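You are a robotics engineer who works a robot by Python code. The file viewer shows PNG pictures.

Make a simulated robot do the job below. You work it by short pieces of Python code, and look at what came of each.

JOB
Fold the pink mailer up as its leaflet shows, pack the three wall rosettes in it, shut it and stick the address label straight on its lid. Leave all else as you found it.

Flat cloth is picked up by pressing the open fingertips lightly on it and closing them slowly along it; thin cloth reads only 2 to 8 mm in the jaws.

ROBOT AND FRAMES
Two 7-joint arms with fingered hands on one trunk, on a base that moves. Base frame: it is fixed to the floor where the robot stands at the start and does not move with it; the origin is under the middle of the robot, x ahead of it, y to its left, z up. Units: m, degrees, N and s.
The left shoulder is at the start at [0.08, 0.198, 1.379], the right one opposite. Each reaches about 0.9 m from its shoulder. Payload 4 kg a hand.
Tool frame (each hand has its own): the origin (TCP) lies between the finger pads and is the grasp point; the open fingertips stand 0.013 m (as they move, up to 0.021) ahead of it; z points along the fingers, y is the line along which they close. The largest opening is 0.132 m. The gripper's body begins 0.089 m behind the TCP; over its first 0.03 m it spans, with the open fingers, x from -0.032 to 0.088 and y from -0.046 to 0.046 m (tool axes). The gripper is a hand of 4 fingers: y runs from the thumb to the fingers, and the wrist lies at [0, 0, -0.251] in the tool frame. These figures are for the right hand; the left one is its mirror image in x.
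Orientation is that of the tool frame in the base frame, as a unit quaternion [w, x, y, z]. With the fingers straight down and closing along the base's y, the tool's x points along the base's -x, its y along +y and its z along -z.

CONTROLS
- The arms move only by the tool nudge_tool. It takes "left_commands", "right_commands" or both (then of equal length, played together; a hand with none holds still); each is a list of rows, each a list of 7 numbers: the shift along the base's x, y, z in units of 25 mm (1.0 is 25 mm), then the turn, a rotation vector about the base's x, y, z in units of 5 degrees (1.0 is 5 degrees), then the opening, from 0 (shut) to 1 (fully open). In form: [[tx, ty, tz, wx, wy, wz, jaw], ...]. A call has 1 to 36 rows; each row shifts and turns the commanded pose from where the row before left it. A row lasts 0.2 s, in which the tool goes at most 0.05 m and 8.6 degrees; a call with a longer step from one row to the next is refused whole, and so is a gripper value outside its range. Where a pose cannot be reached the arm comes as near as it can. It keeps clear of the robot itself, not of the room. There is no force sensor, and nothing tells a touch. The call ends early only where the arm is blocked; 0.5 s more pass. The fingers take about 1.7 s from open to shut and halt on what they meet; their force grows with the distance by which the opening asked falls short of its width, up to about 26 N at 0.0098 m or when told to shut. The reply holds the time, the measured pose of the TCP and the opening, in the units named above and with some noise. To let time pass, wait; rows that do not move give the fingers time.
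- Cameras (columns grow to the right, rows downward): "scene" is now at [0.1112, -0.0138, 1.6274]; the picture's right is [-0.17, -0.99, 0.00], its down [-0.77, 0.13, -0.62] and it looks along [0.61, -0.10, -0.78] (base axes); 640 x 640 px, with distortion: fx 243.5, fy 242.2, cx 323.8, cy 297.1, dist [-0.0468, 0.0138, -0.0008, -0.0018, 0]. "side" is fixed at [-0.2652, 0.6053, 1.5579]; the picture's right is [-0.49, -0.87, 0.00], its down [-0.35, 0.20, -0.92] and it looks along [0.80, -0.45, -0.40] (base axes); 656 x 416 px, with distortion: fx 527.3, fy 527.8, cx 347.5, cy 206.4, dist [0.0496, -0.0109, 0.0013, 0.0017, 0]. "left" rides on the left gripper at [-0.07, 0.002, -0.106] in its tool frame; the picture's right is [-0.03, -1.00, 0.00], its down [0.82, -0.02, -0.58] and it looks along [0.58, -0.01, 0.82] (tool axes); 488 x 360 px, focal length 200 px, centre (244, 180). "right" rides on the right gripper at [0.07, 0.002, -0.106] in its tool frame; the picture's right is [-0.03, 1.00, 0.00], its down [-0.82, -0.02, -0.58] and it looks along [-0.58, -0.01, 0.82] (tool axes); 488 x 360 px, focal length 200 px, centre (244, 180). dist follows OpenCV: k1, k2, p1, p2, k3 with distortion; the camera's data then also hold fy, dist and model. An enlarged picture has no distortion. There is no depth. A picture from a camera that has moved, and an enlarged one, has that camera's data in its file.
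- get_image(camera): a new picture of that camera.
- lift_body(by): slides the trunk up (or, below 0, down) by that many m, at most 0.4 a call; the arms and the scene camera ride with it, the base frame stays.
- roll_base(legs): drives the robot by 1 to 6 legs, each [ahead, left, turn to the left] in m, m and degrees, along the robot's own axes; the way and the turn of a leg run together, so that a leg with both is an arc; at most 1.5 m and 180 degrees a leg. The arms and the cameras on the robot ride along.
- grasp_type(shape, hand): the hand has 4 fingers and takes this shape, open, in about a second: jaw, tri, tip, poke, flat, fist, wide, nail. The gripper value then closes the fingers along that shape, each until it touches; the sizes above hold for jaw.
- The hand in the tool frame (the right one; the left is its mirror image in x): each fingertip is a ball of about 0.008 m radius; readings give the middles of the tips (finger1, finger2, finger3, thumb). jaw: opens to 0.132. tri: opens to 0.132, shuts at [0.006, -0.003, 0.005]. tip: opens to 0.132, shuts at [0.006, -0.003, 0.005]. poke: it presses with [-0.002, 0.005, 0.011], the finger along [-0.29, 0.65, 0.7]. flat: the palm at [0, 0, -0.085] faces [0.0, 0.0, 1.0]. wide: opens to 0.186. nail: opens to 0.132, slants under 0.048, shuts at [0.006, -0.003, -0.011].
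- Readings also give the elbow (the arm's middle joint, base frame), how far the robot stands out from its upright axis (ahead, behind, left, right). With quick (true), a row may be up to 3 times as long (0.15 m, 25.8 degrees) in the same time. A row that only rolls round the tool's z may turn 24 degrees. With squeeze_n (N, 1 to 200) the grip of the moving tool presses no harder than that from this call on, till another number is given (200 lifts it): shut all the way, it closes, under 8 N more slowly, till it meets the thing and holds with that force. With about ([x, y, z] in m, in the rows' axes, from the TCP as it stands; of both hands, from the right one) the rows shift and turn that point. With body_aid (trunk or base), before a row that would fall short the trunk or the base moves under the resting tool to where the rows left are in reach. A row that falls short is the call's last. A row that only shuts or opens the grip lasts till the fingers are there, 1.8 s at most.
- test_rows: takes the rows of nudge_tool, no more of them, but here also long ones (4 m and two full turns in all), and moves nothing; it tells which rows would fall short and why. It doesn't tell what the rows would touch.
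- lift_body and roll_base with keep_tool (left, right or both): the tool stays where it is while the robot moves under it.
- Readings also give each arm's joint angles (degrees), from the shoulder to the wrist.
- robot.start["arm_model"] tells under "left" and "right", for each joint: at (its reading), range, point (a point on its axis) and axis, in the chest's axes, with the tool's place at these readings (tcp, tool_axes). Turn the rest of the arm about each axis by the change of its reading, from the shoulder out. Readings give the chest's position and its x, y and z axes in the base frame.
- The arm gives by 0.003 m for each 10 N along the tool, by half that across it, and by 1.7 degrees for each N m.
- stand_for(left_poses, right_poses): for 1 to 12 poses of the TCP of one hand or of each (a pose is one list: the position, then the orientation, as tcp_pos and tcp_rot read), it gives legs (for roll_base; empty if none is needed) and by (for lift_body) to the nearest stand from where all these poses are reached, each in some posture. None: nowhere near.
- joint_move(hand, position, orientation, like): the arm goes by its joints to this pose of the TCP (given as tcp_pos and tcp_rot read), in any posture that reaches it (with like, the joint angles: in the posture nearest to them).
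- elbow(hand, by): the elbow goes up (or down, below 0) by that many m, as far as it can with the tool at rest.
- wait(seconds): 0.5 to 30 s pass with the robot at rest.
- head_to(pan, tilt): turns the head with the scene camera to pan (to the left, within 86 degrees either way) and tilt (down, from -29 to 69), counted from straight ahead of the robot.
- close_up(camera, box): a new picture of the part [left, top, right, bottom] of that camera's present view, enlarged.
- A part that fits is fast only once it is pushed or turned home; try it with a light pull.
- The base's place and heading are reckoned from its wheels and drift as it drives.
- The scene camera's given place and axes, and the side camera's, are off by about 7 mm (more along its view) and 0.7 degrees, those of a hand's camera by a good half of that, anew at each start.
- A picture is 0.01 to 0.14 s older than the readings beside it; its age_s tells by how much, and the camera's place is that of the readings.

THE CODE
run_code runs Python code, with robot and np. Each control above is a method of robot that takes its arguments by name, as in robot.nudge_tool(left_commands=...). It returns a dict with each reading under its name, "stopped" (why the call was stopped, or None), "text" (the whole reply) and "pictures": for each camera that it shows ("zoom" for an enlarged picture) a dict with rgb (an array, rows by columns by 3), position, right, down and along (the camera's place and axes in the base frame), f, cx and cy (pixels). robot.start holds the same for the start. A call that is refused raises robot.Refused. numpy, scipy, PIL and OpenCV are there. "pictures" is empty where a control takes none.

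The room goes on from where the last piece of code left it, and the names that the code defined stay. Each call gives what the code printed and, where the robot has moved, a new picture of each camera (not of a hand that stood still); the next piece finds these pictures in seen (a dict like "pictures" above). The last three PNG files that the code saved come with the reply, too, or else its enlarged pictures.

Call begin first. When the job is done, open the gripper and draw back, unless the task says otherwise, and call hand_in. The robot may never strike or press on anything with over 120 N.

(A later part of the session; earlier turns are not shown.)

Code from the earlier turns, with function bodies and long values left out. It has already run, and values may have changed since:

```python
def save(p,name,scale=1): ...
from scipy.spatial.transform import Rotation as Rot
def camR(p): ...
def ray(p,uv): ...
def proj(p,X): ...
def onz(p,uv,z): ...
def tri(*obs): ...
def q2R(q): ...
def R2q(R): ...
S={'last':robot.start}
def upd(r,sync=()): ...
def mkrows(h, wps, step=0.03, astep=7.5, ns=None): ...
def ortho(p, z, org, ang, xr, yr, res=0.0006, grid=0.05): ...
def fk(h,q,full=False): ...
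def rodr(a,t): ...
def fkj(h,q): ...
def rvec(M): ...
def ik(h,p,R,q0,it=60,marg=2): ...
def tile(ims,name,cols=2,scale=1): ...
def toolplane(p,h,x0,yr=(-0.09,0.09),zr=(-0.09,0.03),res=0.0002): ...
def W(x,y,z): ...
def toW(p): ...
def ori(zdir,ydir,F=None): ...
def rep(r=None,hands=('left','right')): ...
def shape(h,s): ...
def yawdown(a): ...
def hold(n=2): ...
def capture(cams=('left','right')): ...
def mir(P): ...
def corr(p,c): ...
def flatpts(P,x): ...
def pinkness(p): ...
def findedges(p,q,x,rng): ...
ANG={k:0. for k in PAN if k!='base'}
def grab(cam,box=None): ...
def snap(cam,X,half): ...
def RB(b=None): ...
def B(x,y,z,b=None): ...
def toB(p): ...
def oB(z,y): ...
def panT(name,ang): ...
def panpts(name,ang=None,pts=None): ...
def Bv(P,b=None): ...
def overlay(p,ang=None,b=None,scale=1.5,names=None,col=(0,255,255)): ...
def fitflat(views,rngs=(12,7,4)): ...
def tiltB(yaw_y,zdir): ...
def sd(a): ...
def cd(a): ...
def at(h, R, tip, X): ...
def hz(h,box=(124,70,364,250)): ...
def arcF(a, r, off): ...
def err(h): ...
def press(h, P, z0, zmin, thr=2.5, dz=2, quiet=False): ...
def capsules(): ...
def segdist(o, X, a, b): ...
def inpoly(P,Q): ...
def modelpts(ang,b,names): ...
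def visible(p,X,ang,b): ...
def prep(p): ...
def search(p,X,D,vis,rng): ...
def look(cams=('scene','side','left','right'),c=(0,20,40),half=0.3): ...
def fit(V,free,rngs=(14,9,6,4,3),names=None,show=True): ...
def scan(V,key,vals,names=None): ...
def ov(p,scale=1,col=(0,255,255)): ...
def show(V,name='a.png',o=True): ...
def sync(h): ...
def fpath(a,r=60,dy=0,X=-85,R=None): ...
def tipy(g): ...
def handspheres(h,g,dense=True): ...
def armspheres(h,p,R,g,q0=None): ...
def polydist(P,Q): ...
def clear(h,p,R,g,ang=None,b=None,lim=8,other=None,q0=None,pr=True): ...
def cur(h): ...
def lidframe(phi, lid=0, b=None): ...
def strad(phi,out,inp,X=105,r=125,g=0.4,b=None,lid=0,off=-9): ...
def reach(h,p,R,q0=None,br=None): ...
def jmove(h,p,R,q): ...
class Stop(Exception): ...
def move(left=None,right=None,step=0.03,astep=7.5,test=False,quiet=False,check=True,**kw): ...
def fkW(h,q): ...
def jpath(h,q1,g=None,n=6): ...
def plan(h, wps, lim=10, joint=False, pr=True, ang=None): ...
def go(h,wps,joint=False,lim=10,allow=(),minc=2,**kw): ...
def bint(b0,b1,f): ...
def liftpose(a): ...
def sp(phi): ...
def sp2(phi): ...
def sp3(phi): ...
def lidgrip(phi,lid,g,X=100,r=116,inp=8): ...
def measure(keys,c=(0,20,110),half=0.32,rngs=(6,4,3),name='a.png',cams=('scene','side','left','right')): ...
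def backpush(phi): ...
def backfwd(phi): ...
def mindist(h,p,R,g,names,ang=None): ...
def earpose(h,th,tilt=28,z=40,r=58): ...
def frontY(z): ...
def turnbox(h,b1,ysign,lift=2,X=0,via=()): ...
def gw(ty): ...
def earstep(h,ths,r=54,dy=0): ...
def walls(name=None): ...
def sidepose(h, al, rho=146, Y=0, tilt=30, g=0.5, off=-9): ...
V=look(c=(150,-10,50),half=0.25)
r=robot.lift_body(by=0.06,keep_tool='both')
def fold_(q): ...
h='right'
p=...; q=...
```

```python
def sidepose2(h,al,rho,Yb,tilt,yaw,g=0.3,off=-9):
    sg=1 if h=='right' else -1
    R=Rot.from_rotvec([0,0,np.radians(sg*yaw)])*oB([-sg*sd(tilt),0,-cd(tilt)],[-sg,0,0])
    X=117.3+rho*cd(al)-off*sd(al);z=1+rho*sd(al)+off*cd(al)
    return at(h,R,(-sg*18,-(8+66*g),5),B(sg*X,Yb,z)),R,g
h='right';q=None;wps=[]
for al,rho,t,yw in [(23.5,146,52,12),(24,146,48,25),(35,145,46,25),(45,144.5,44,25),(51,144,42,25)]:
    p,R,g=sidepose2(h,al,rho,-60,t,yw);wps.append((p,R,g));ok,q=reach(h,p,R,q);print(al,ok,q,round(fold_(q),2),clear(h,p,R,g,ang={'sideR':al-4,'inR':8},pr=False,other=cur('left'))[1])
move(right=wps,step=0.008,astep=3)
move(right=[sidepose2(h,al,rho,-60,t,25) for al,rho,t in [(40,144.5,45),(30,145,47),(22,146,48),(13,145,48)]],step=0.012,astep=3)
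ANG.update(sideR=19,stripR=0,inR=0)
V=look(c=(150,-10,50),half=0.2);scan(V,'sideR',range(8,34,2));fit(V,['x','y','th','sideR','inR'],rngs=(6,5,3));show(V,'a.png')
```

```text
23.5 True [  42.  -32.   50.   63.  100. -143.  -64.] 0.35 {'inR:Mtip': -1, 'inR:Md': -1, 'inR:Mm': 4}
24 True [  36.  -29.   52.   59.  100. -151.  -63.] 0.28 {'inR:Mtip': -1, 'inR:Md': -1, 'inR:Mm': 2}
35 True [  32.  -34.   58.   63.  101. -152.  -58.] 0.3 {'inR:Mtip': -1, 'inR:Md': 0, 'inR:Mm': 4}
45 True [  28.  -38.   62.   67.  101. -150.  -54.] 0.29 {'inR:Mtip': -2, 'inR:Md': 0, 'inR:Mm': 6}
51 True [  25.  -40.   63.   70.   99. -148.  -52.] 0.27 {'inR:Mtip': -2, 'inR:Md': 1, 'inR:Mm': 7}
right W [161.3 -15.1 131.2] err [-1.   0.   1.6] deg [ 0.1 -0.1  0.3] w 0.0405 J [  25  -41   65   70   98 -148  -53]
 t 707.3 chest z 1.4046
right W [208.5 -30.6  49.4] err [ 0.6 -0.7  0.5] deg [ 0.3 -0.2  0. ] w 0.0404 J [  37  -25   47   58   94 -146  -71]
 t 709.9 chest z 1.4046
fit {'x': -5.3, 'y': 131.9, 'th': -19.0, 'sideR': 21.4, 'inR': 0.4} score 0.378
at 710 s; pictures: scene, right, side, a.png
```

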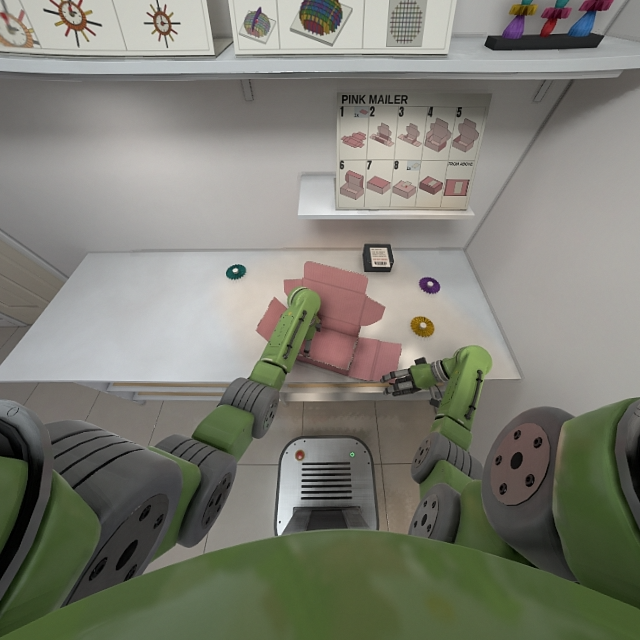

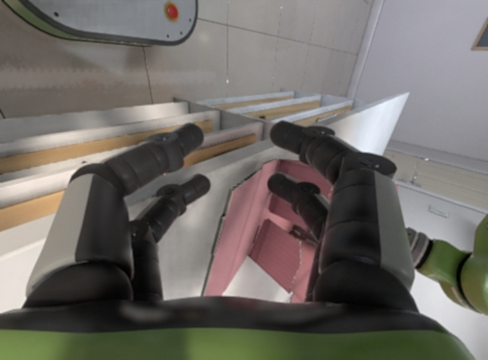

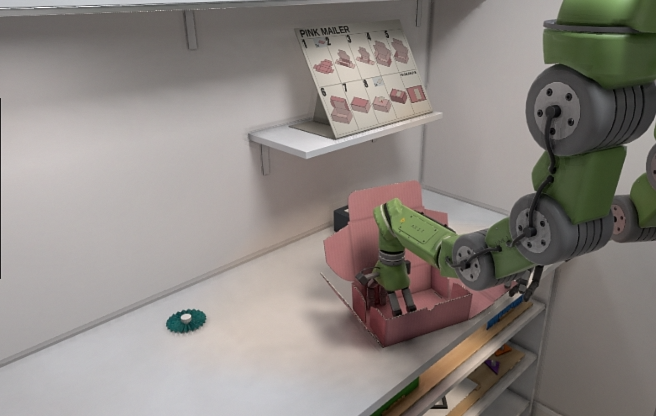

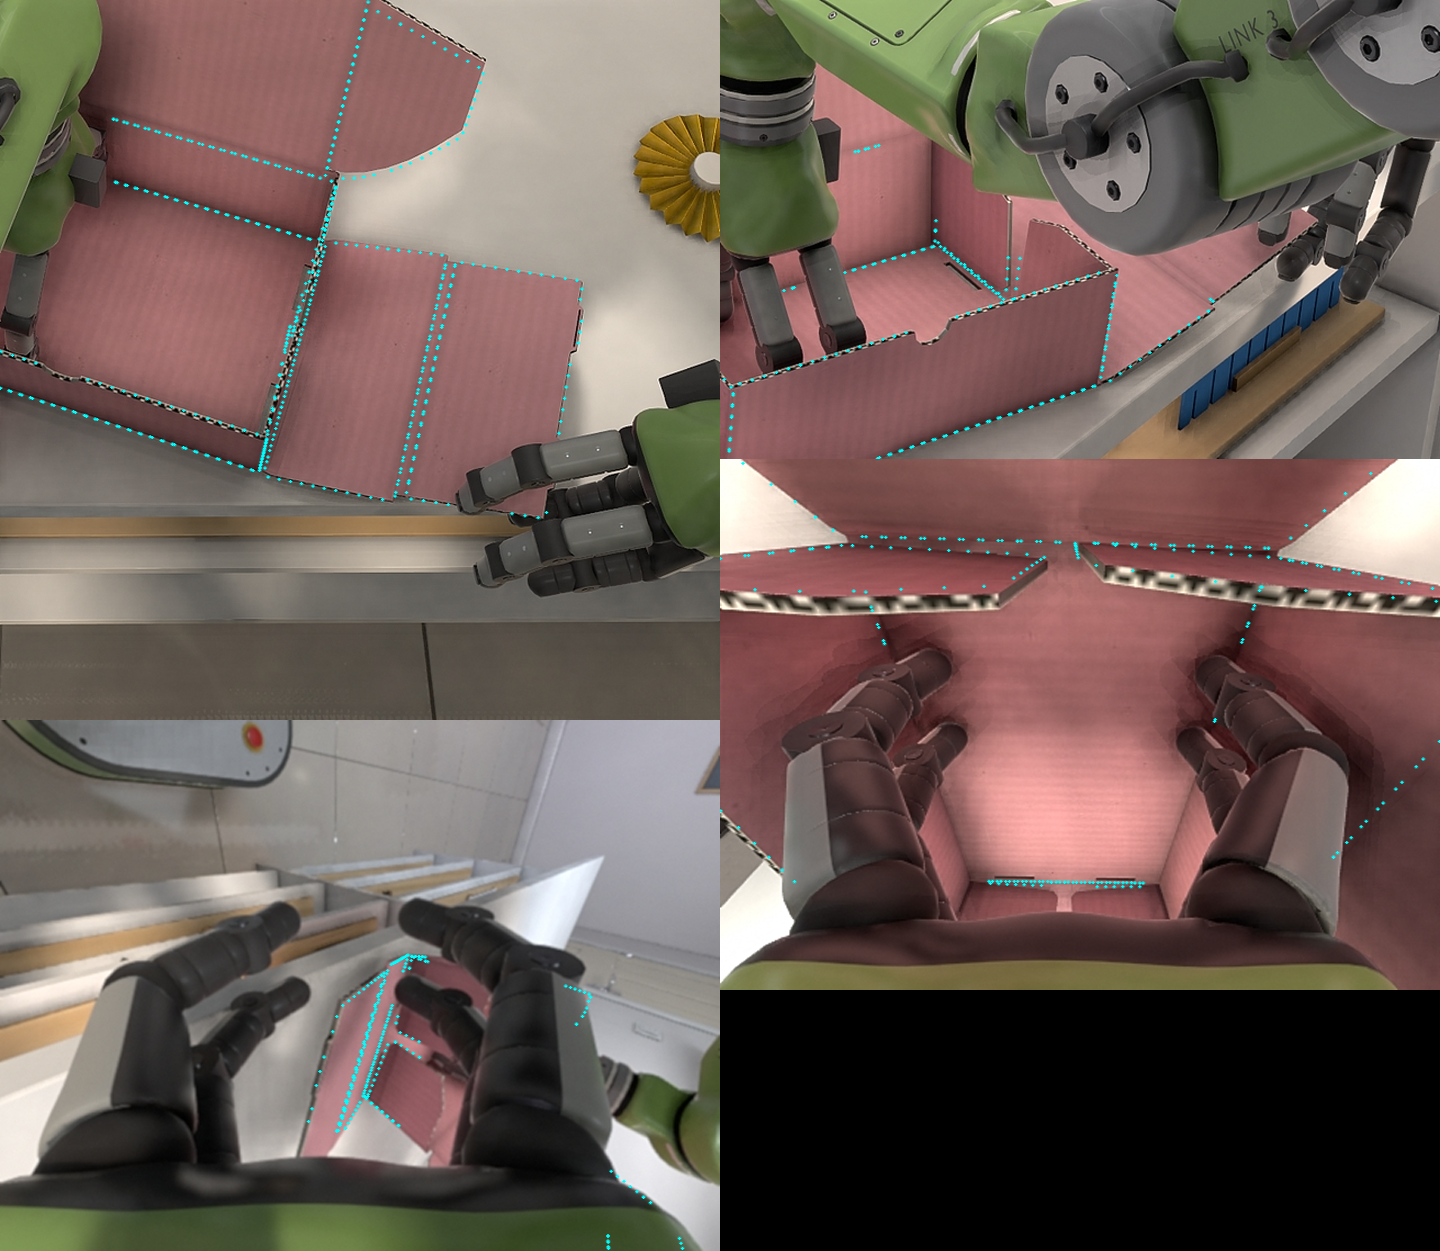

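```python
_clear0=clear
def clear(h,p,R,g,ang=None,b=None,lim=8,other=None,q0=None,pr=True):
    ok,hits,q=_clear0(h,p,R,g,ang,b,lim,other,q0,False)
    if ok and fold_(q)>0.42: hits['FOLD']=int(round((0.42-fold_(q))*100))-1
    if pr: print(h,'reach' if ok else 'NO-REACH',q.astype(int),hits)
    return ok,hits,q
h='right'
go(h,[sidepose2(h,13,145,-20,52,20),sidepose(h,14,143,0,tilt=55,g=0.3)],step=0.015,allow=('inR',),quiet=True)
wps=[sidepose(h,al,rho,0,tilt=t,g=0.3) for al,rho,t in [(20,143,55),(30,143,53),(45,142,50),(60,141.5,47),(75,141,44),(90,140,40),(95,139.5,38),(100,138,35)]]
q=None
for w in wps: ok,q=reach(h,w[0],w[1],q);print(q,round(fold_(q),2),end=' | ')
move(right=wps,step=0.01,astep=3)
ANG.update(sideR=90,stripR=10,inR=10)
V=look(c=(100,-10,80),half=0.2);fit(V,['x','y','th','sideR','inR'],rngs=(5,4,3));show(V,'a.png')
```

```text
plan right [  41  -17   40   55   94 -124  -71] {'inR:Ptip': 8}
[  40.  -20.   42.   56.   95. -126.  -68.] 0.22 | [  38.  -25.   47.   61.   95. -127.  -62.] 0.26 | [  33.  -30.   53.   67.   93. -125.  -55.] 0.27 | [  26.  -34.   56.   72.   89. -122.  -49.] 0.25 | [  18.  -35.   58.   76.   84. -118.  -44.] 0.18 | [   8.  -34.   59.   77.   76. -113.  -38.] 0.08 | [   5.  -34.   59.   77.   73. -112.  -35.] 0.05 | [   1.  -32.   59.   76.   69. -111.  -32.] 0.01 | right W [ 71.5 102.3 158.9] err [-1.  -2.8  0.4] deg [ 0.1 -0.4 -0.2] w 0.0405 J [   1  -33   59   78   69 -112  -31]
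 t 717.6 chest z 1.4025
fit {'x': -5.3, 'y': 132.5, 'th': -19.4, 'sideR': 88.8, 'inR': 16.9} score 0.401
at 718 s; pictures: scene, right, side, a.png
```

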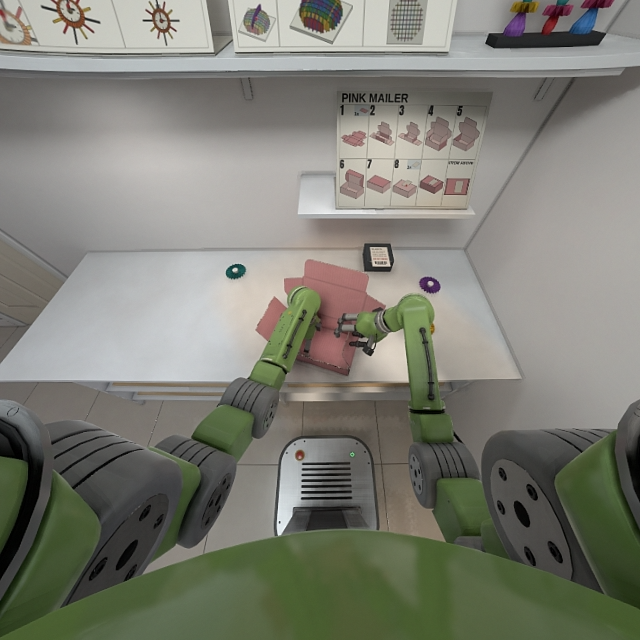

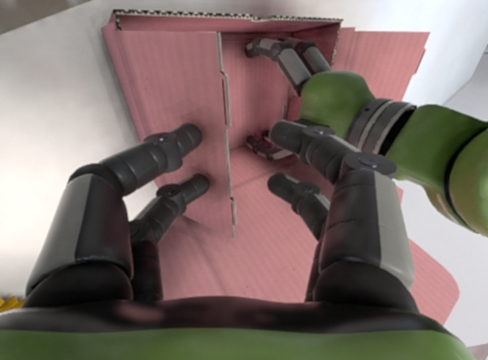

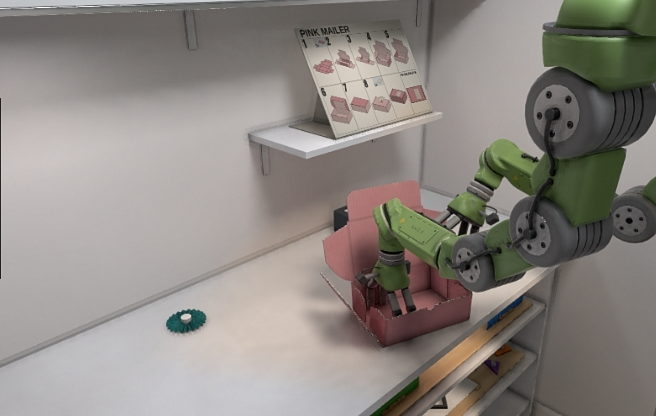

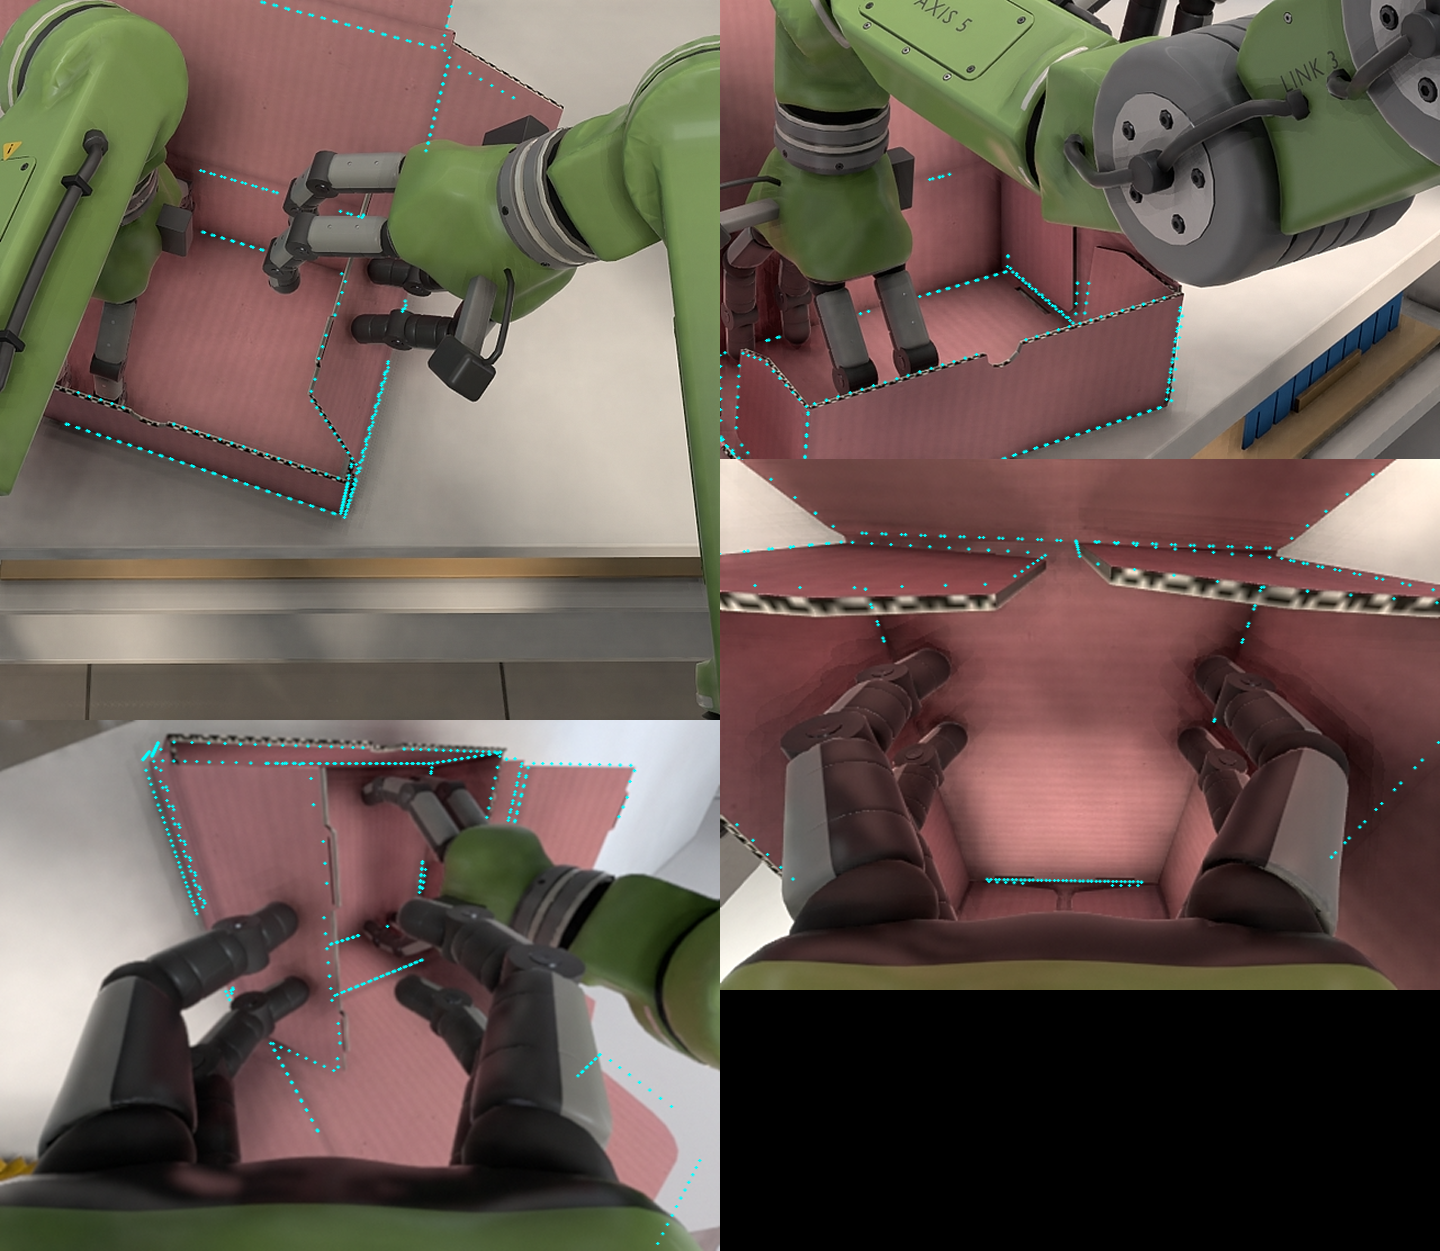

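```python
def innerball(side,psi,d,off=9):
    # (u inward, z) of a ball on the outer face of the inner panel
    a=side-90;s=min(psi/2,90)
    T=np.array([0,1.])+77.5*np.array([sd(a),cd(a)])+5.8*np.array([sd(a+s),cd(a+s)])
    return T+d*np.array([sd(a+psi),cd(a+psi)])+off*np.array([-cd(a+psi),sd(a+psi)])
def twoball(h,I,O,Y=0):
    sg=1 if h=='right' else -1
    v=np.array(I)-np.array(O);L=np.linalg.norm(v);v=v/L;g=float(np.clip((L/2-8)/66,0,1))
    R=oB([-sg*v[1],0,-v[0]],[-sg*v[0],0,v[1]]);m=(np.array(I)+O)/2
    return at(h,R,(0,0,5),B(sg*(117.3-m[0]),Y,m[1])),R,g
def rollpose(h,side,psi,d=52,tilt=None,L=76,zo=None,uo=-9.5,off=9,Y=0):
    I=innerball(side,psi,d,off)
    O=I-L*np.array([cd(tilt),sd(tilt)]) if tilt is not None else np.array([uo,zo])
    return twoball(h,I,O,Y)
SEQ=[(50,0,dict(tilt=68,d=60)),(58,2,dict(tilt=68,d=60)),(70,8,dict(tilt=62,d=58)),(82,14,dict(tilt=55,d=56)),(90,25,dict(tilt=48,d=54)),(90,45,dict(tilt=42)),(90,60,dict(tilt=39)),(90,75,dict(zo=62)),(90,90,dict(zo=60)),(90,105,dict(zo=57)),(90,120,dict(zo=52)),(90,135,dict(zo=45)),(90,150,dict(zo=38)),(90,165,dict(zo=31)),(90,180,dict(zo=27))]
h='right'
for side,psi,kw in SEQ:
    p,R,g=rollpose(h,side,psi,**kw);zz=RB().inv().apply(R.apply([0,0,1]))
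    print(side,psi,'g',round(g,2),'tilt',round(np.degrees(np.arctan2(-zz[0],-zz[2]))),end=' ');clear(h,p,R,g,ang={'sideR':max(side,58),'stripR':psi/2,'inR':psi/2},lim=6,other=cur('left'))
```

```text
50 0 g 0.45 tilt 68 right reach [  44  -13   37   47  108 -131  -70] {}
58 2 g 0.45 tilt 68 right reach [  41  -17   39   51  109 -130  -67] {'inR:Ptip': 0, 'inR:Pd': 2}
70 8 g 0.45 tilt 62 right reach [  34  -24   44   61  102 -123  -63] {'inR:Ptip': 0, 'inR:Pd': 3}
82 14 g 0.45 tilt 55 right reach [  26  -29   47   69   93 -115  -58] {'inR:Ptip': 0, 'inR:Pd': 4}
90 25 g 0.45 tilt 48 right reach [  17  -30   48   73   83 -109  -53] {'inR:Ptip': 0, 'inR:Pd': 5}
90 45 g 0.45 tilt 42 right reach [  11  -30   49   75   75 -106  -48] {'inR:Ptip': 0, 'inR:Pd': 5}
90 60 g 0.45 tilt 39 right reach [   8  -29   48   75   71 -104  -46] {'inR:Ptip': 0, 'inR:Pd': 5}
90 75 g 0.44 tilt 35 right reach [   4  -28   48   74   66 -102  -44] {'eBR:Mtip': 5, 'sideR:Mtip': 1, 'sideR:Md': 5, 'inR:Ptip': 0, 'inR:Pd': 5}
90 90 g 0.43 tilt 26 right reach [  -2  -27   50   73   57 -104  -35] {'eBR:Mtip': 5, 'sideR:Mtip': 1, 'sideR:Md': 4, 'inR:Ptip': 0, 'inR:Pd': 5}
90 105 g 0.41 tilt 17 right reach [  -8  -24   51   70   49 -107  -28] {'eBR:Mtip': 5, 'sideR:Mtip': 1, 'sideR:Md': 3, 'inR:Ptip': 0, 'inR:Pd': 5}
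90 120 g 0.37 tilt 10 right reach [ -12  -21   51   66   44 -110  -23] {'eBR:Mtip': 5, 'sideR:Mtip': 1, 'sideR:Md': 3, 'inR:Ptip': 0, 'inR:Pd': 5}
90 135 g 0.32 tilt 5 right reach [ -15  -19   50   63   40 -111  -20] {'eBR:Mtip': 5, 'sideR:Mtip': 1, 'sideR:Md': 3, 'inR:Ptip': 0, 'inR:Pd': 5}
90 150 g 0.25 tilt 2 right reach [ -16  -17   49   60   38 -111  -19] {'eBR:Mtip': 5, 'sideR:Mtip': 1, 'sideR:Md': 3, 'inR:Ptip': 0, 'inR:Pd': 4}
90 165 g 0.16 tilt 1 right reach [ -16  -17   48   60   36 -111  -19] {'eBR:Mtip': 5, 'sideR:Mtip': 1, 'sideR:Md': 3, 'inR:Ptip': 0, 'inR:Pd': 3}
90 180 g 0.06 tilt -1 right reach [ -16  -16   48   59   35 -111  -19] {'eFR:Ptip': 0, 'eFR:Pd': 2, 'eBR:Ptip': 1, 'eBR:Pd': 4, 'eBR:Mtip': 5, 'sideR:Ptip': 6, 'sideR:Mtip': 1, 'sideR:Md': 3, 'inR:Ptip': 0, 'inR:Pd': 3}
at 718 s; pictures: none, as the robot has not moved
```

```python
h='right'
move(right=[sidepose(h,al,rho,0,tilt=t,g=0.3) for al,rho,t in [(90,140,40),(75,141,44),(60,141.5,48),(50,142,50)]],step=0.012,astep=3,quiet=True)
ANG.update(sideR=58,stripR=1,inR=1)
V=look(c=(100,-10,80),half=0.2);scan(V,'sideR',range(50,68,2));fit(V,['x','y','th','sideR','inR','eFR','eBR','front','back'],rngs=(5,4,3))
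p,R,g=cur(h);p1,R1,g1=rollpose(h,44,0,tilt=68,d=70)
go(h,[(p+RB().apply([0.03,0,0.025]),R,0.3),(p+RB().apply([0.06,0,0.01]),R1,0.4),(p1,R1,g1),rollpose(h,52,0,tilt=68,d=60)],step=0.015,allow=('inR:M',))
V=look(c=(100,-10,80),half=0.2);fit(V,['sideR'],rngs=(4,3));show(V,'a.png')
```

```text
fit {'x': -5.1, 'y': 133.1, 'th': -19.4, 'sideR': 56.9, 'inR': 2.7, 'eFR': 91.8, 'eBR': 90.9, 'front': 85.7, 'back': 85.2} score 0.357
right W [213.   54.6  75.3] err [-0.3 -1.6  0.3] deg [-0.1 -0.4 -0.3] w 0.0602 J [  43  -16   39   48  108 -131  -70]
 t 723.9 chest z 1.4025
fit {'sideR': 56.8} score 0.377
at 724 s; pictures: scene, right, side, a.png
```

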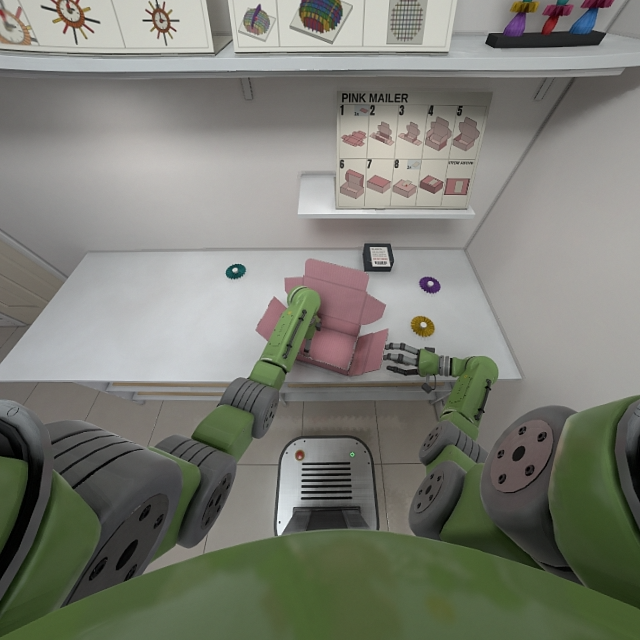

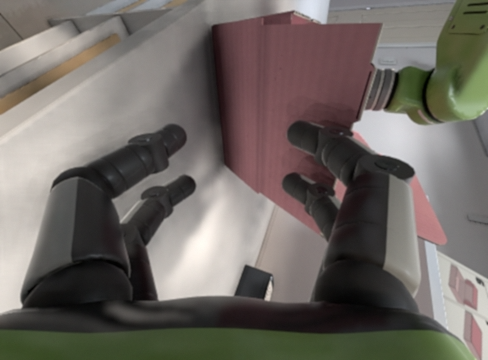

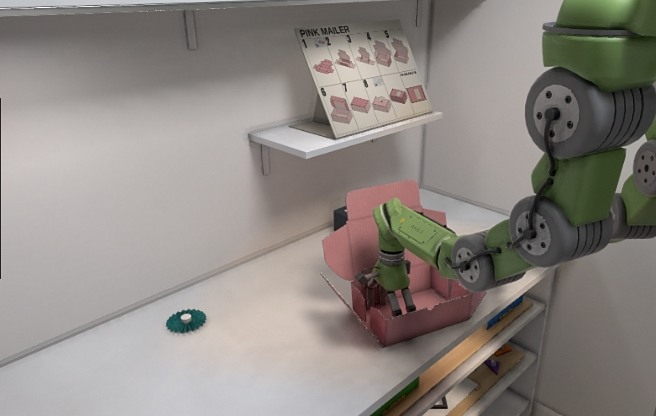

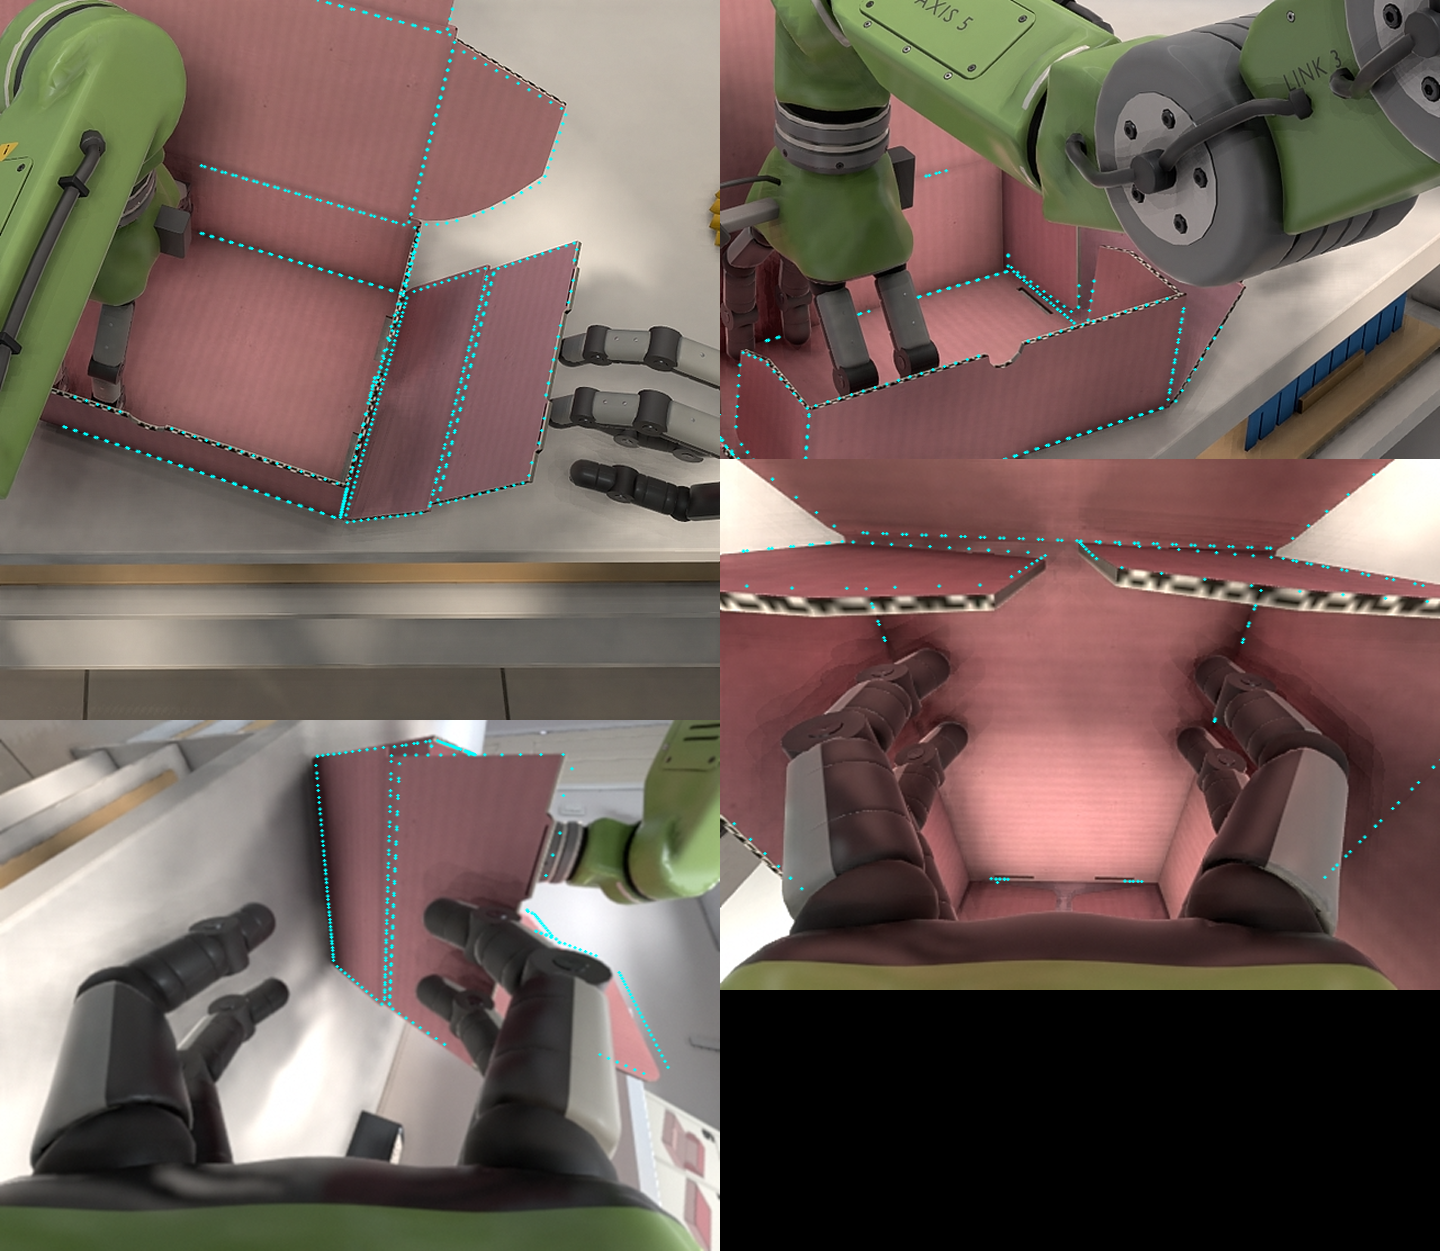

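```python
h='right'
move(right=[rollpose(h,s,ps,**kw) for s,ps,kw in SEQ[1:10]],step=0.007,astep=3)
ANG.update(sideR=89,stripR=52,inR=52)
V=look(c=(80,-10,60),half=0.16);fit(V,['x','y','th','sideR','inR','front','back'],rngs=(5,4,3));show(V,'a.png');print(S['last']['right_fingertips'],cur(h)[2]*66+8)
```

```text
right W [82.7 99.7 74.1] err [-1.8 -1.8  2.2] deg [ 0.2 -0.3 -0.1] w 0.057 J [  -9  -26   54   68   48 -106  -28]
 t 730.6 chest z 1.4018
fit {'x': -4.7, 'y': 133.2, 'th': -19.5, 'sideR': 89.5, 'inR': 52.1, 'front': 84.8, 'back': 83.8} score 0.448
[[0.0179, 0.0381, 0.0064], [-0.0174, 0.0359, 0.0049], [-0.0179, -0.036, 0.0053], [0.018, -0.0364, 0.0048]] 34.8357227003047
at 731 s; pictures: scene, right, side, a.png
```

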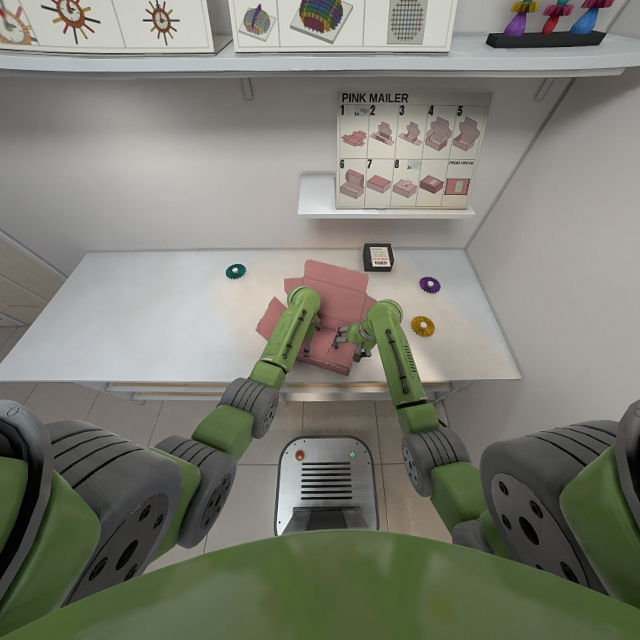

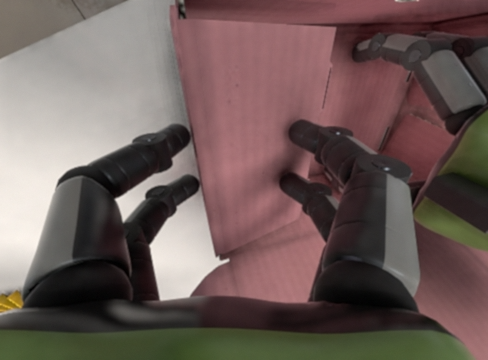

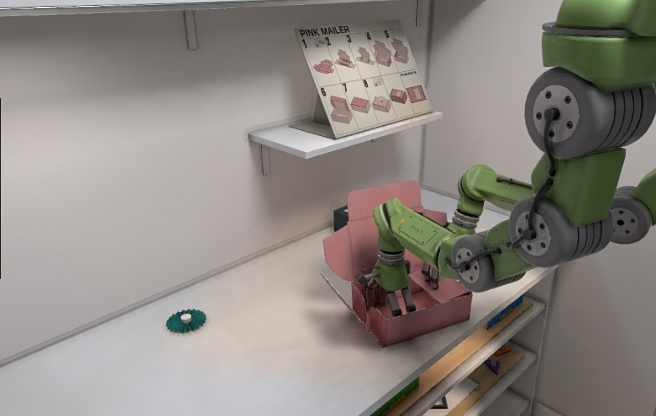

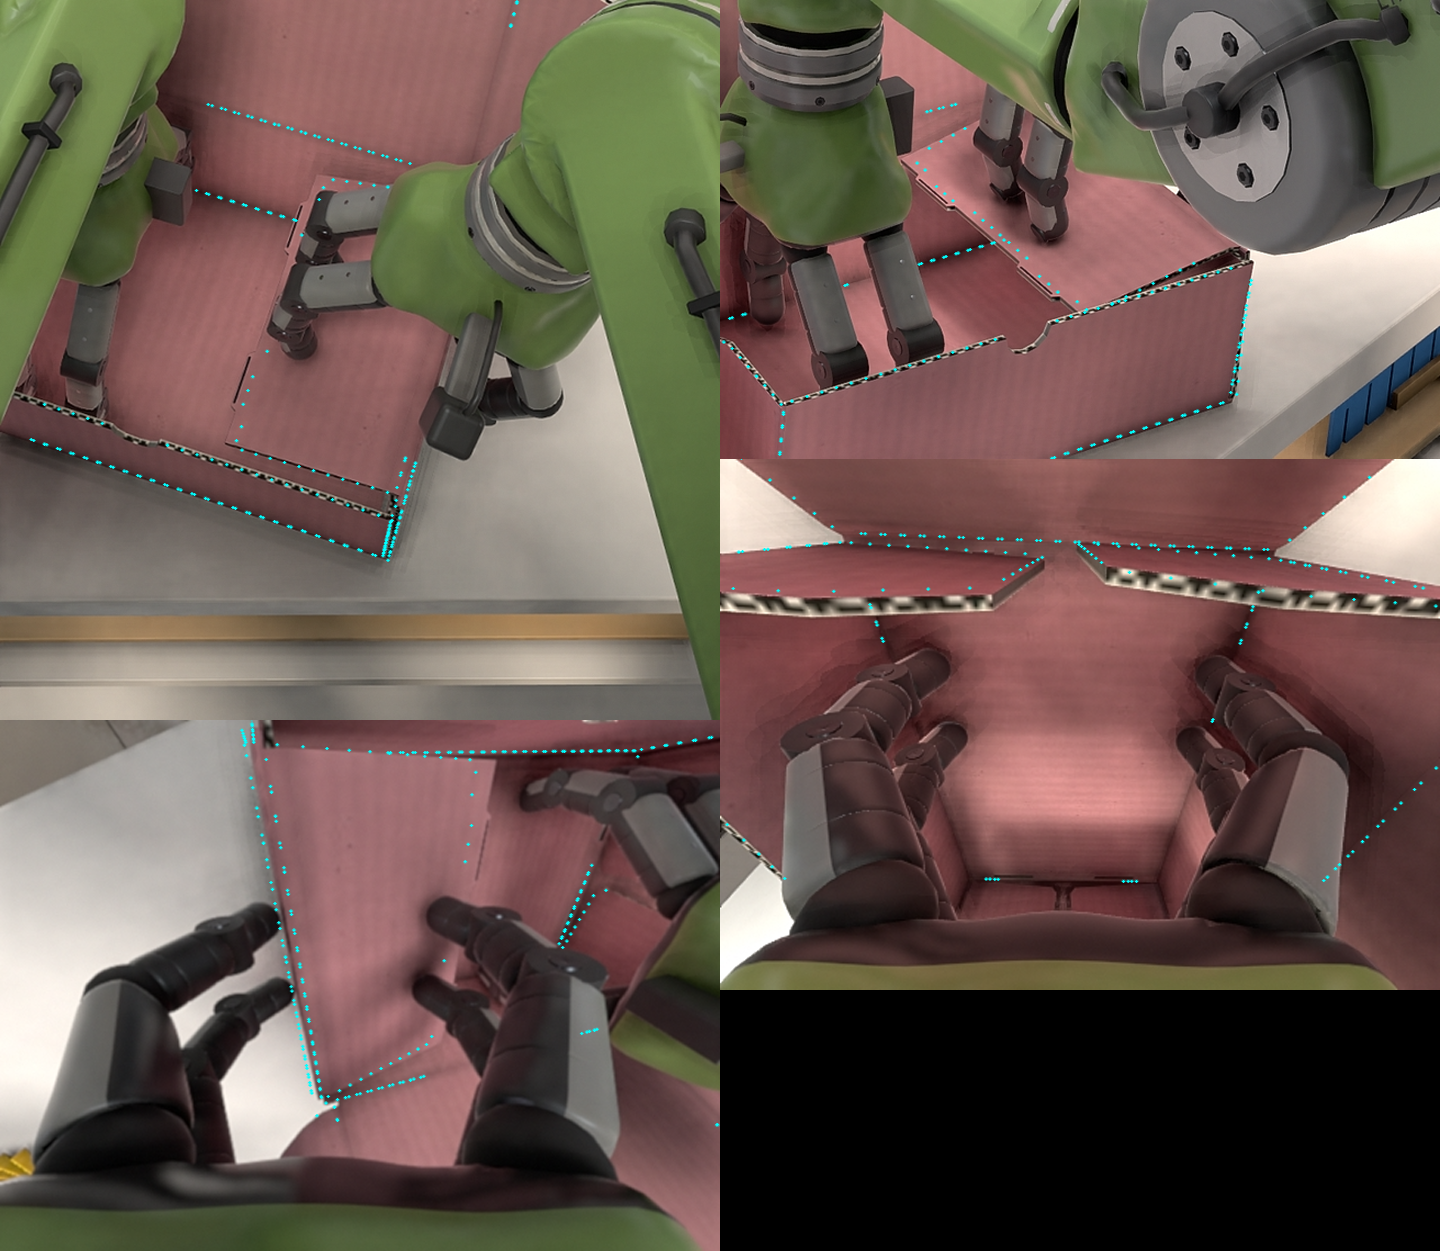

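```python
h='right'
move(right=[rollpose(h,90,ps,zo=zo,d=52,uo=-9) for ps,zo in [(112,55),(120,52),(128,48),(135,45),(143,41),(150,38),(158,34)]],step=0.004,astep=2)
ANG.update(sideR=89,stripR=80,inR=75)
V=look(c=(80,-10,40),half=0.16);fit(V,['x','y','th','sideR','inR','front','back'],rngs=(5,4,3));show(V,'a.png');print(S['last']['right_fingertips'],cur(h)[2]*66+8)
z=grab('left',[150,230,330,330]);save(z['rgb'],'b.png')
```

```text
right W [94.6 96.  43.3] err [ 0.2 -2.   3.9] deg [ 0.1 -0.7 -0.3] w 0.0306 J [ -17  -18   52   59   36 -112  -18]
 t 734.1 chest z 1.4019
fit {'x': -4.9, 'y': 132.9, 'th': -19.2, 'sideR': 88.7, 'inR': 76.1, 'front': 84.9, 'back': 84.0} score 0.457
[[0.0179, 0.0125, 0.0013], [-0.0178, 0.0125, 0.0016], [-0.0172, -0.0167, 0.0006], [0.0183, -0.0175, 0.0018]] 21.2622547228448
at 734 s; pictures: scene, right, side, a.png, b.png
```

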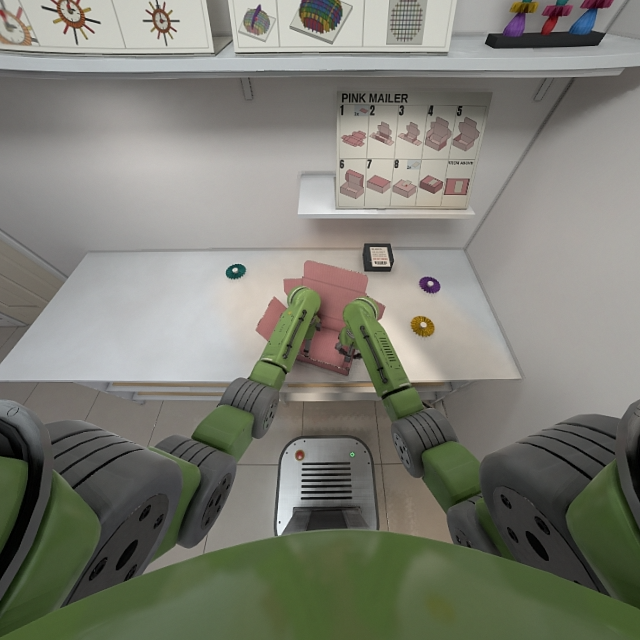

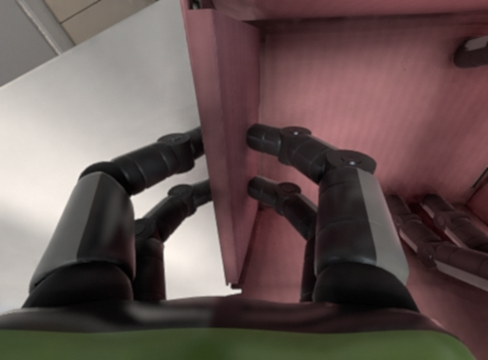

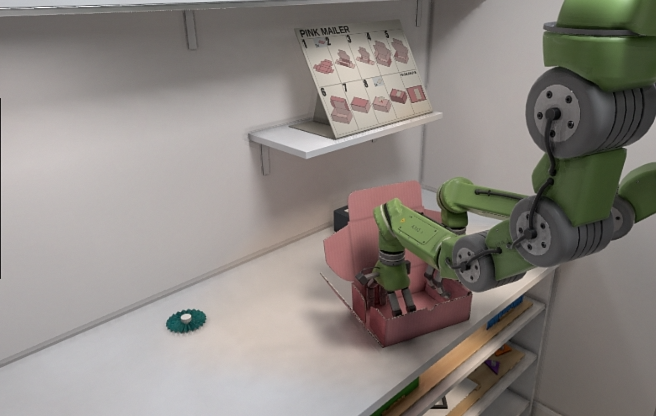

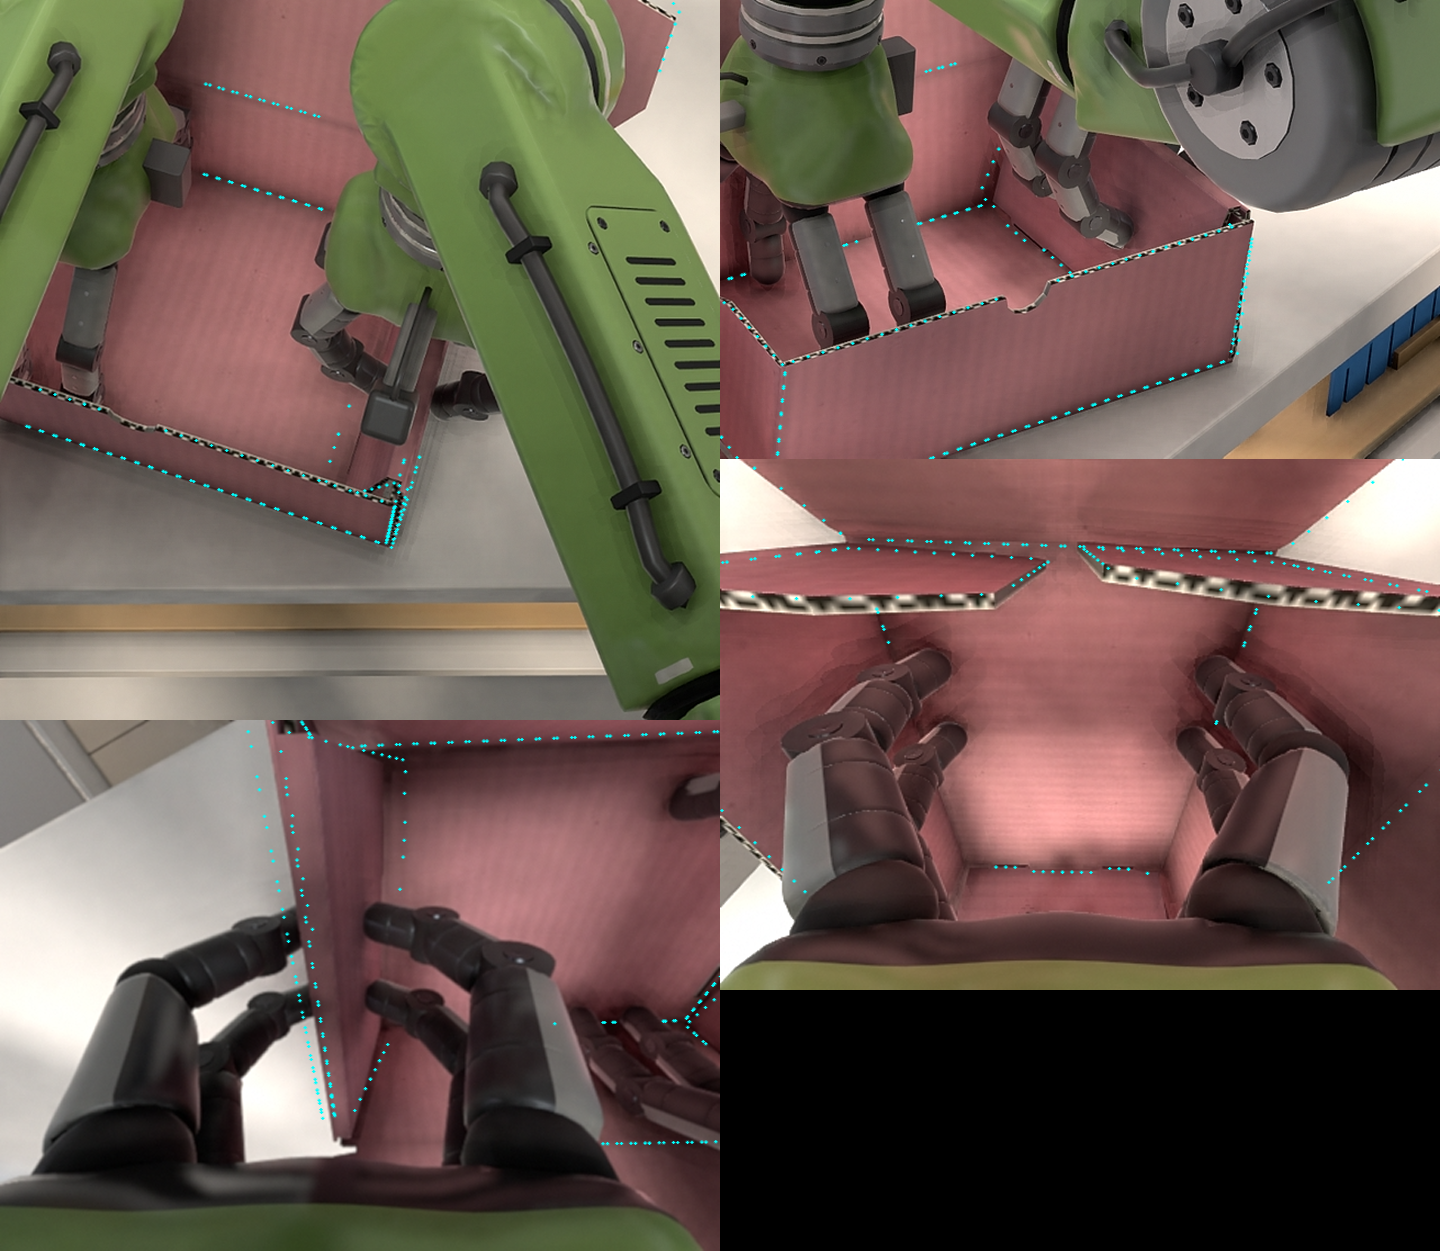

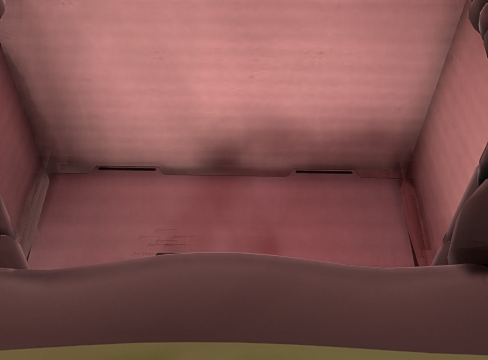

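```python
h='right'
print(toB(cur(h)[0]),toB(S['last']['right_tcp_pos']))
Rv=oB([0,0,-1],[-1,0,0])
move(right=[(B(109.5,0,39),Rv,0.15),(B(112,0,38),Rv,0.10),(B(114.4,0,37),Rv,0.05)],step=0.002,astep=2)
print(S['last']['right_fingertips'])
z1=grab('left',[150,230,330,330]);z2=grab('right')
move(right=[(None,None,0.0)])
print(S['last']['right_fingertips'])
z3=grab('left',[150,230,330,330]);z4=grab('right')
save(np.vstack([np.hstack([z1['rgb'],z2['rgb']]),np.hstack([z3['rgb'],z4['rgb']])]),'b.png')
```

```text
[105.3  -0.2  39.4] [106.1  -2.   43.3]
right W [100.5  93.8  44.2] err [-2.6 -1.4  7.2] deg [ 0.2 -0.5 -0.1] w 0.0209 J [ -16  -19   52   59   36 -112  -18]
 t 735.7 chest z 1.4016
[[0.0181, 0.0078, -0.0001], [-0.0181, 0.0081, 0.0], [-0.0178, -0.011, 0.001], [0.0179, -0.0106, 0.0023]]
right W [100.5  93.8  44.2] err [-2.6 -1.4  7.2] deg [ 0.4 -0.4 -0.2] w 0.0209 J [ -16  -19   52   59   36 -112  -18]
 t 736.2 chest z 1.4015
[[0.0181, 0.0078, -0.0001], [-0.0181, 0.0081, 0.0], [-0.0178, -0.011, 0.001], [0.0179, -0.0106, 0.0023]]
at 736 s; pictures: scene, right, side, b.png
```

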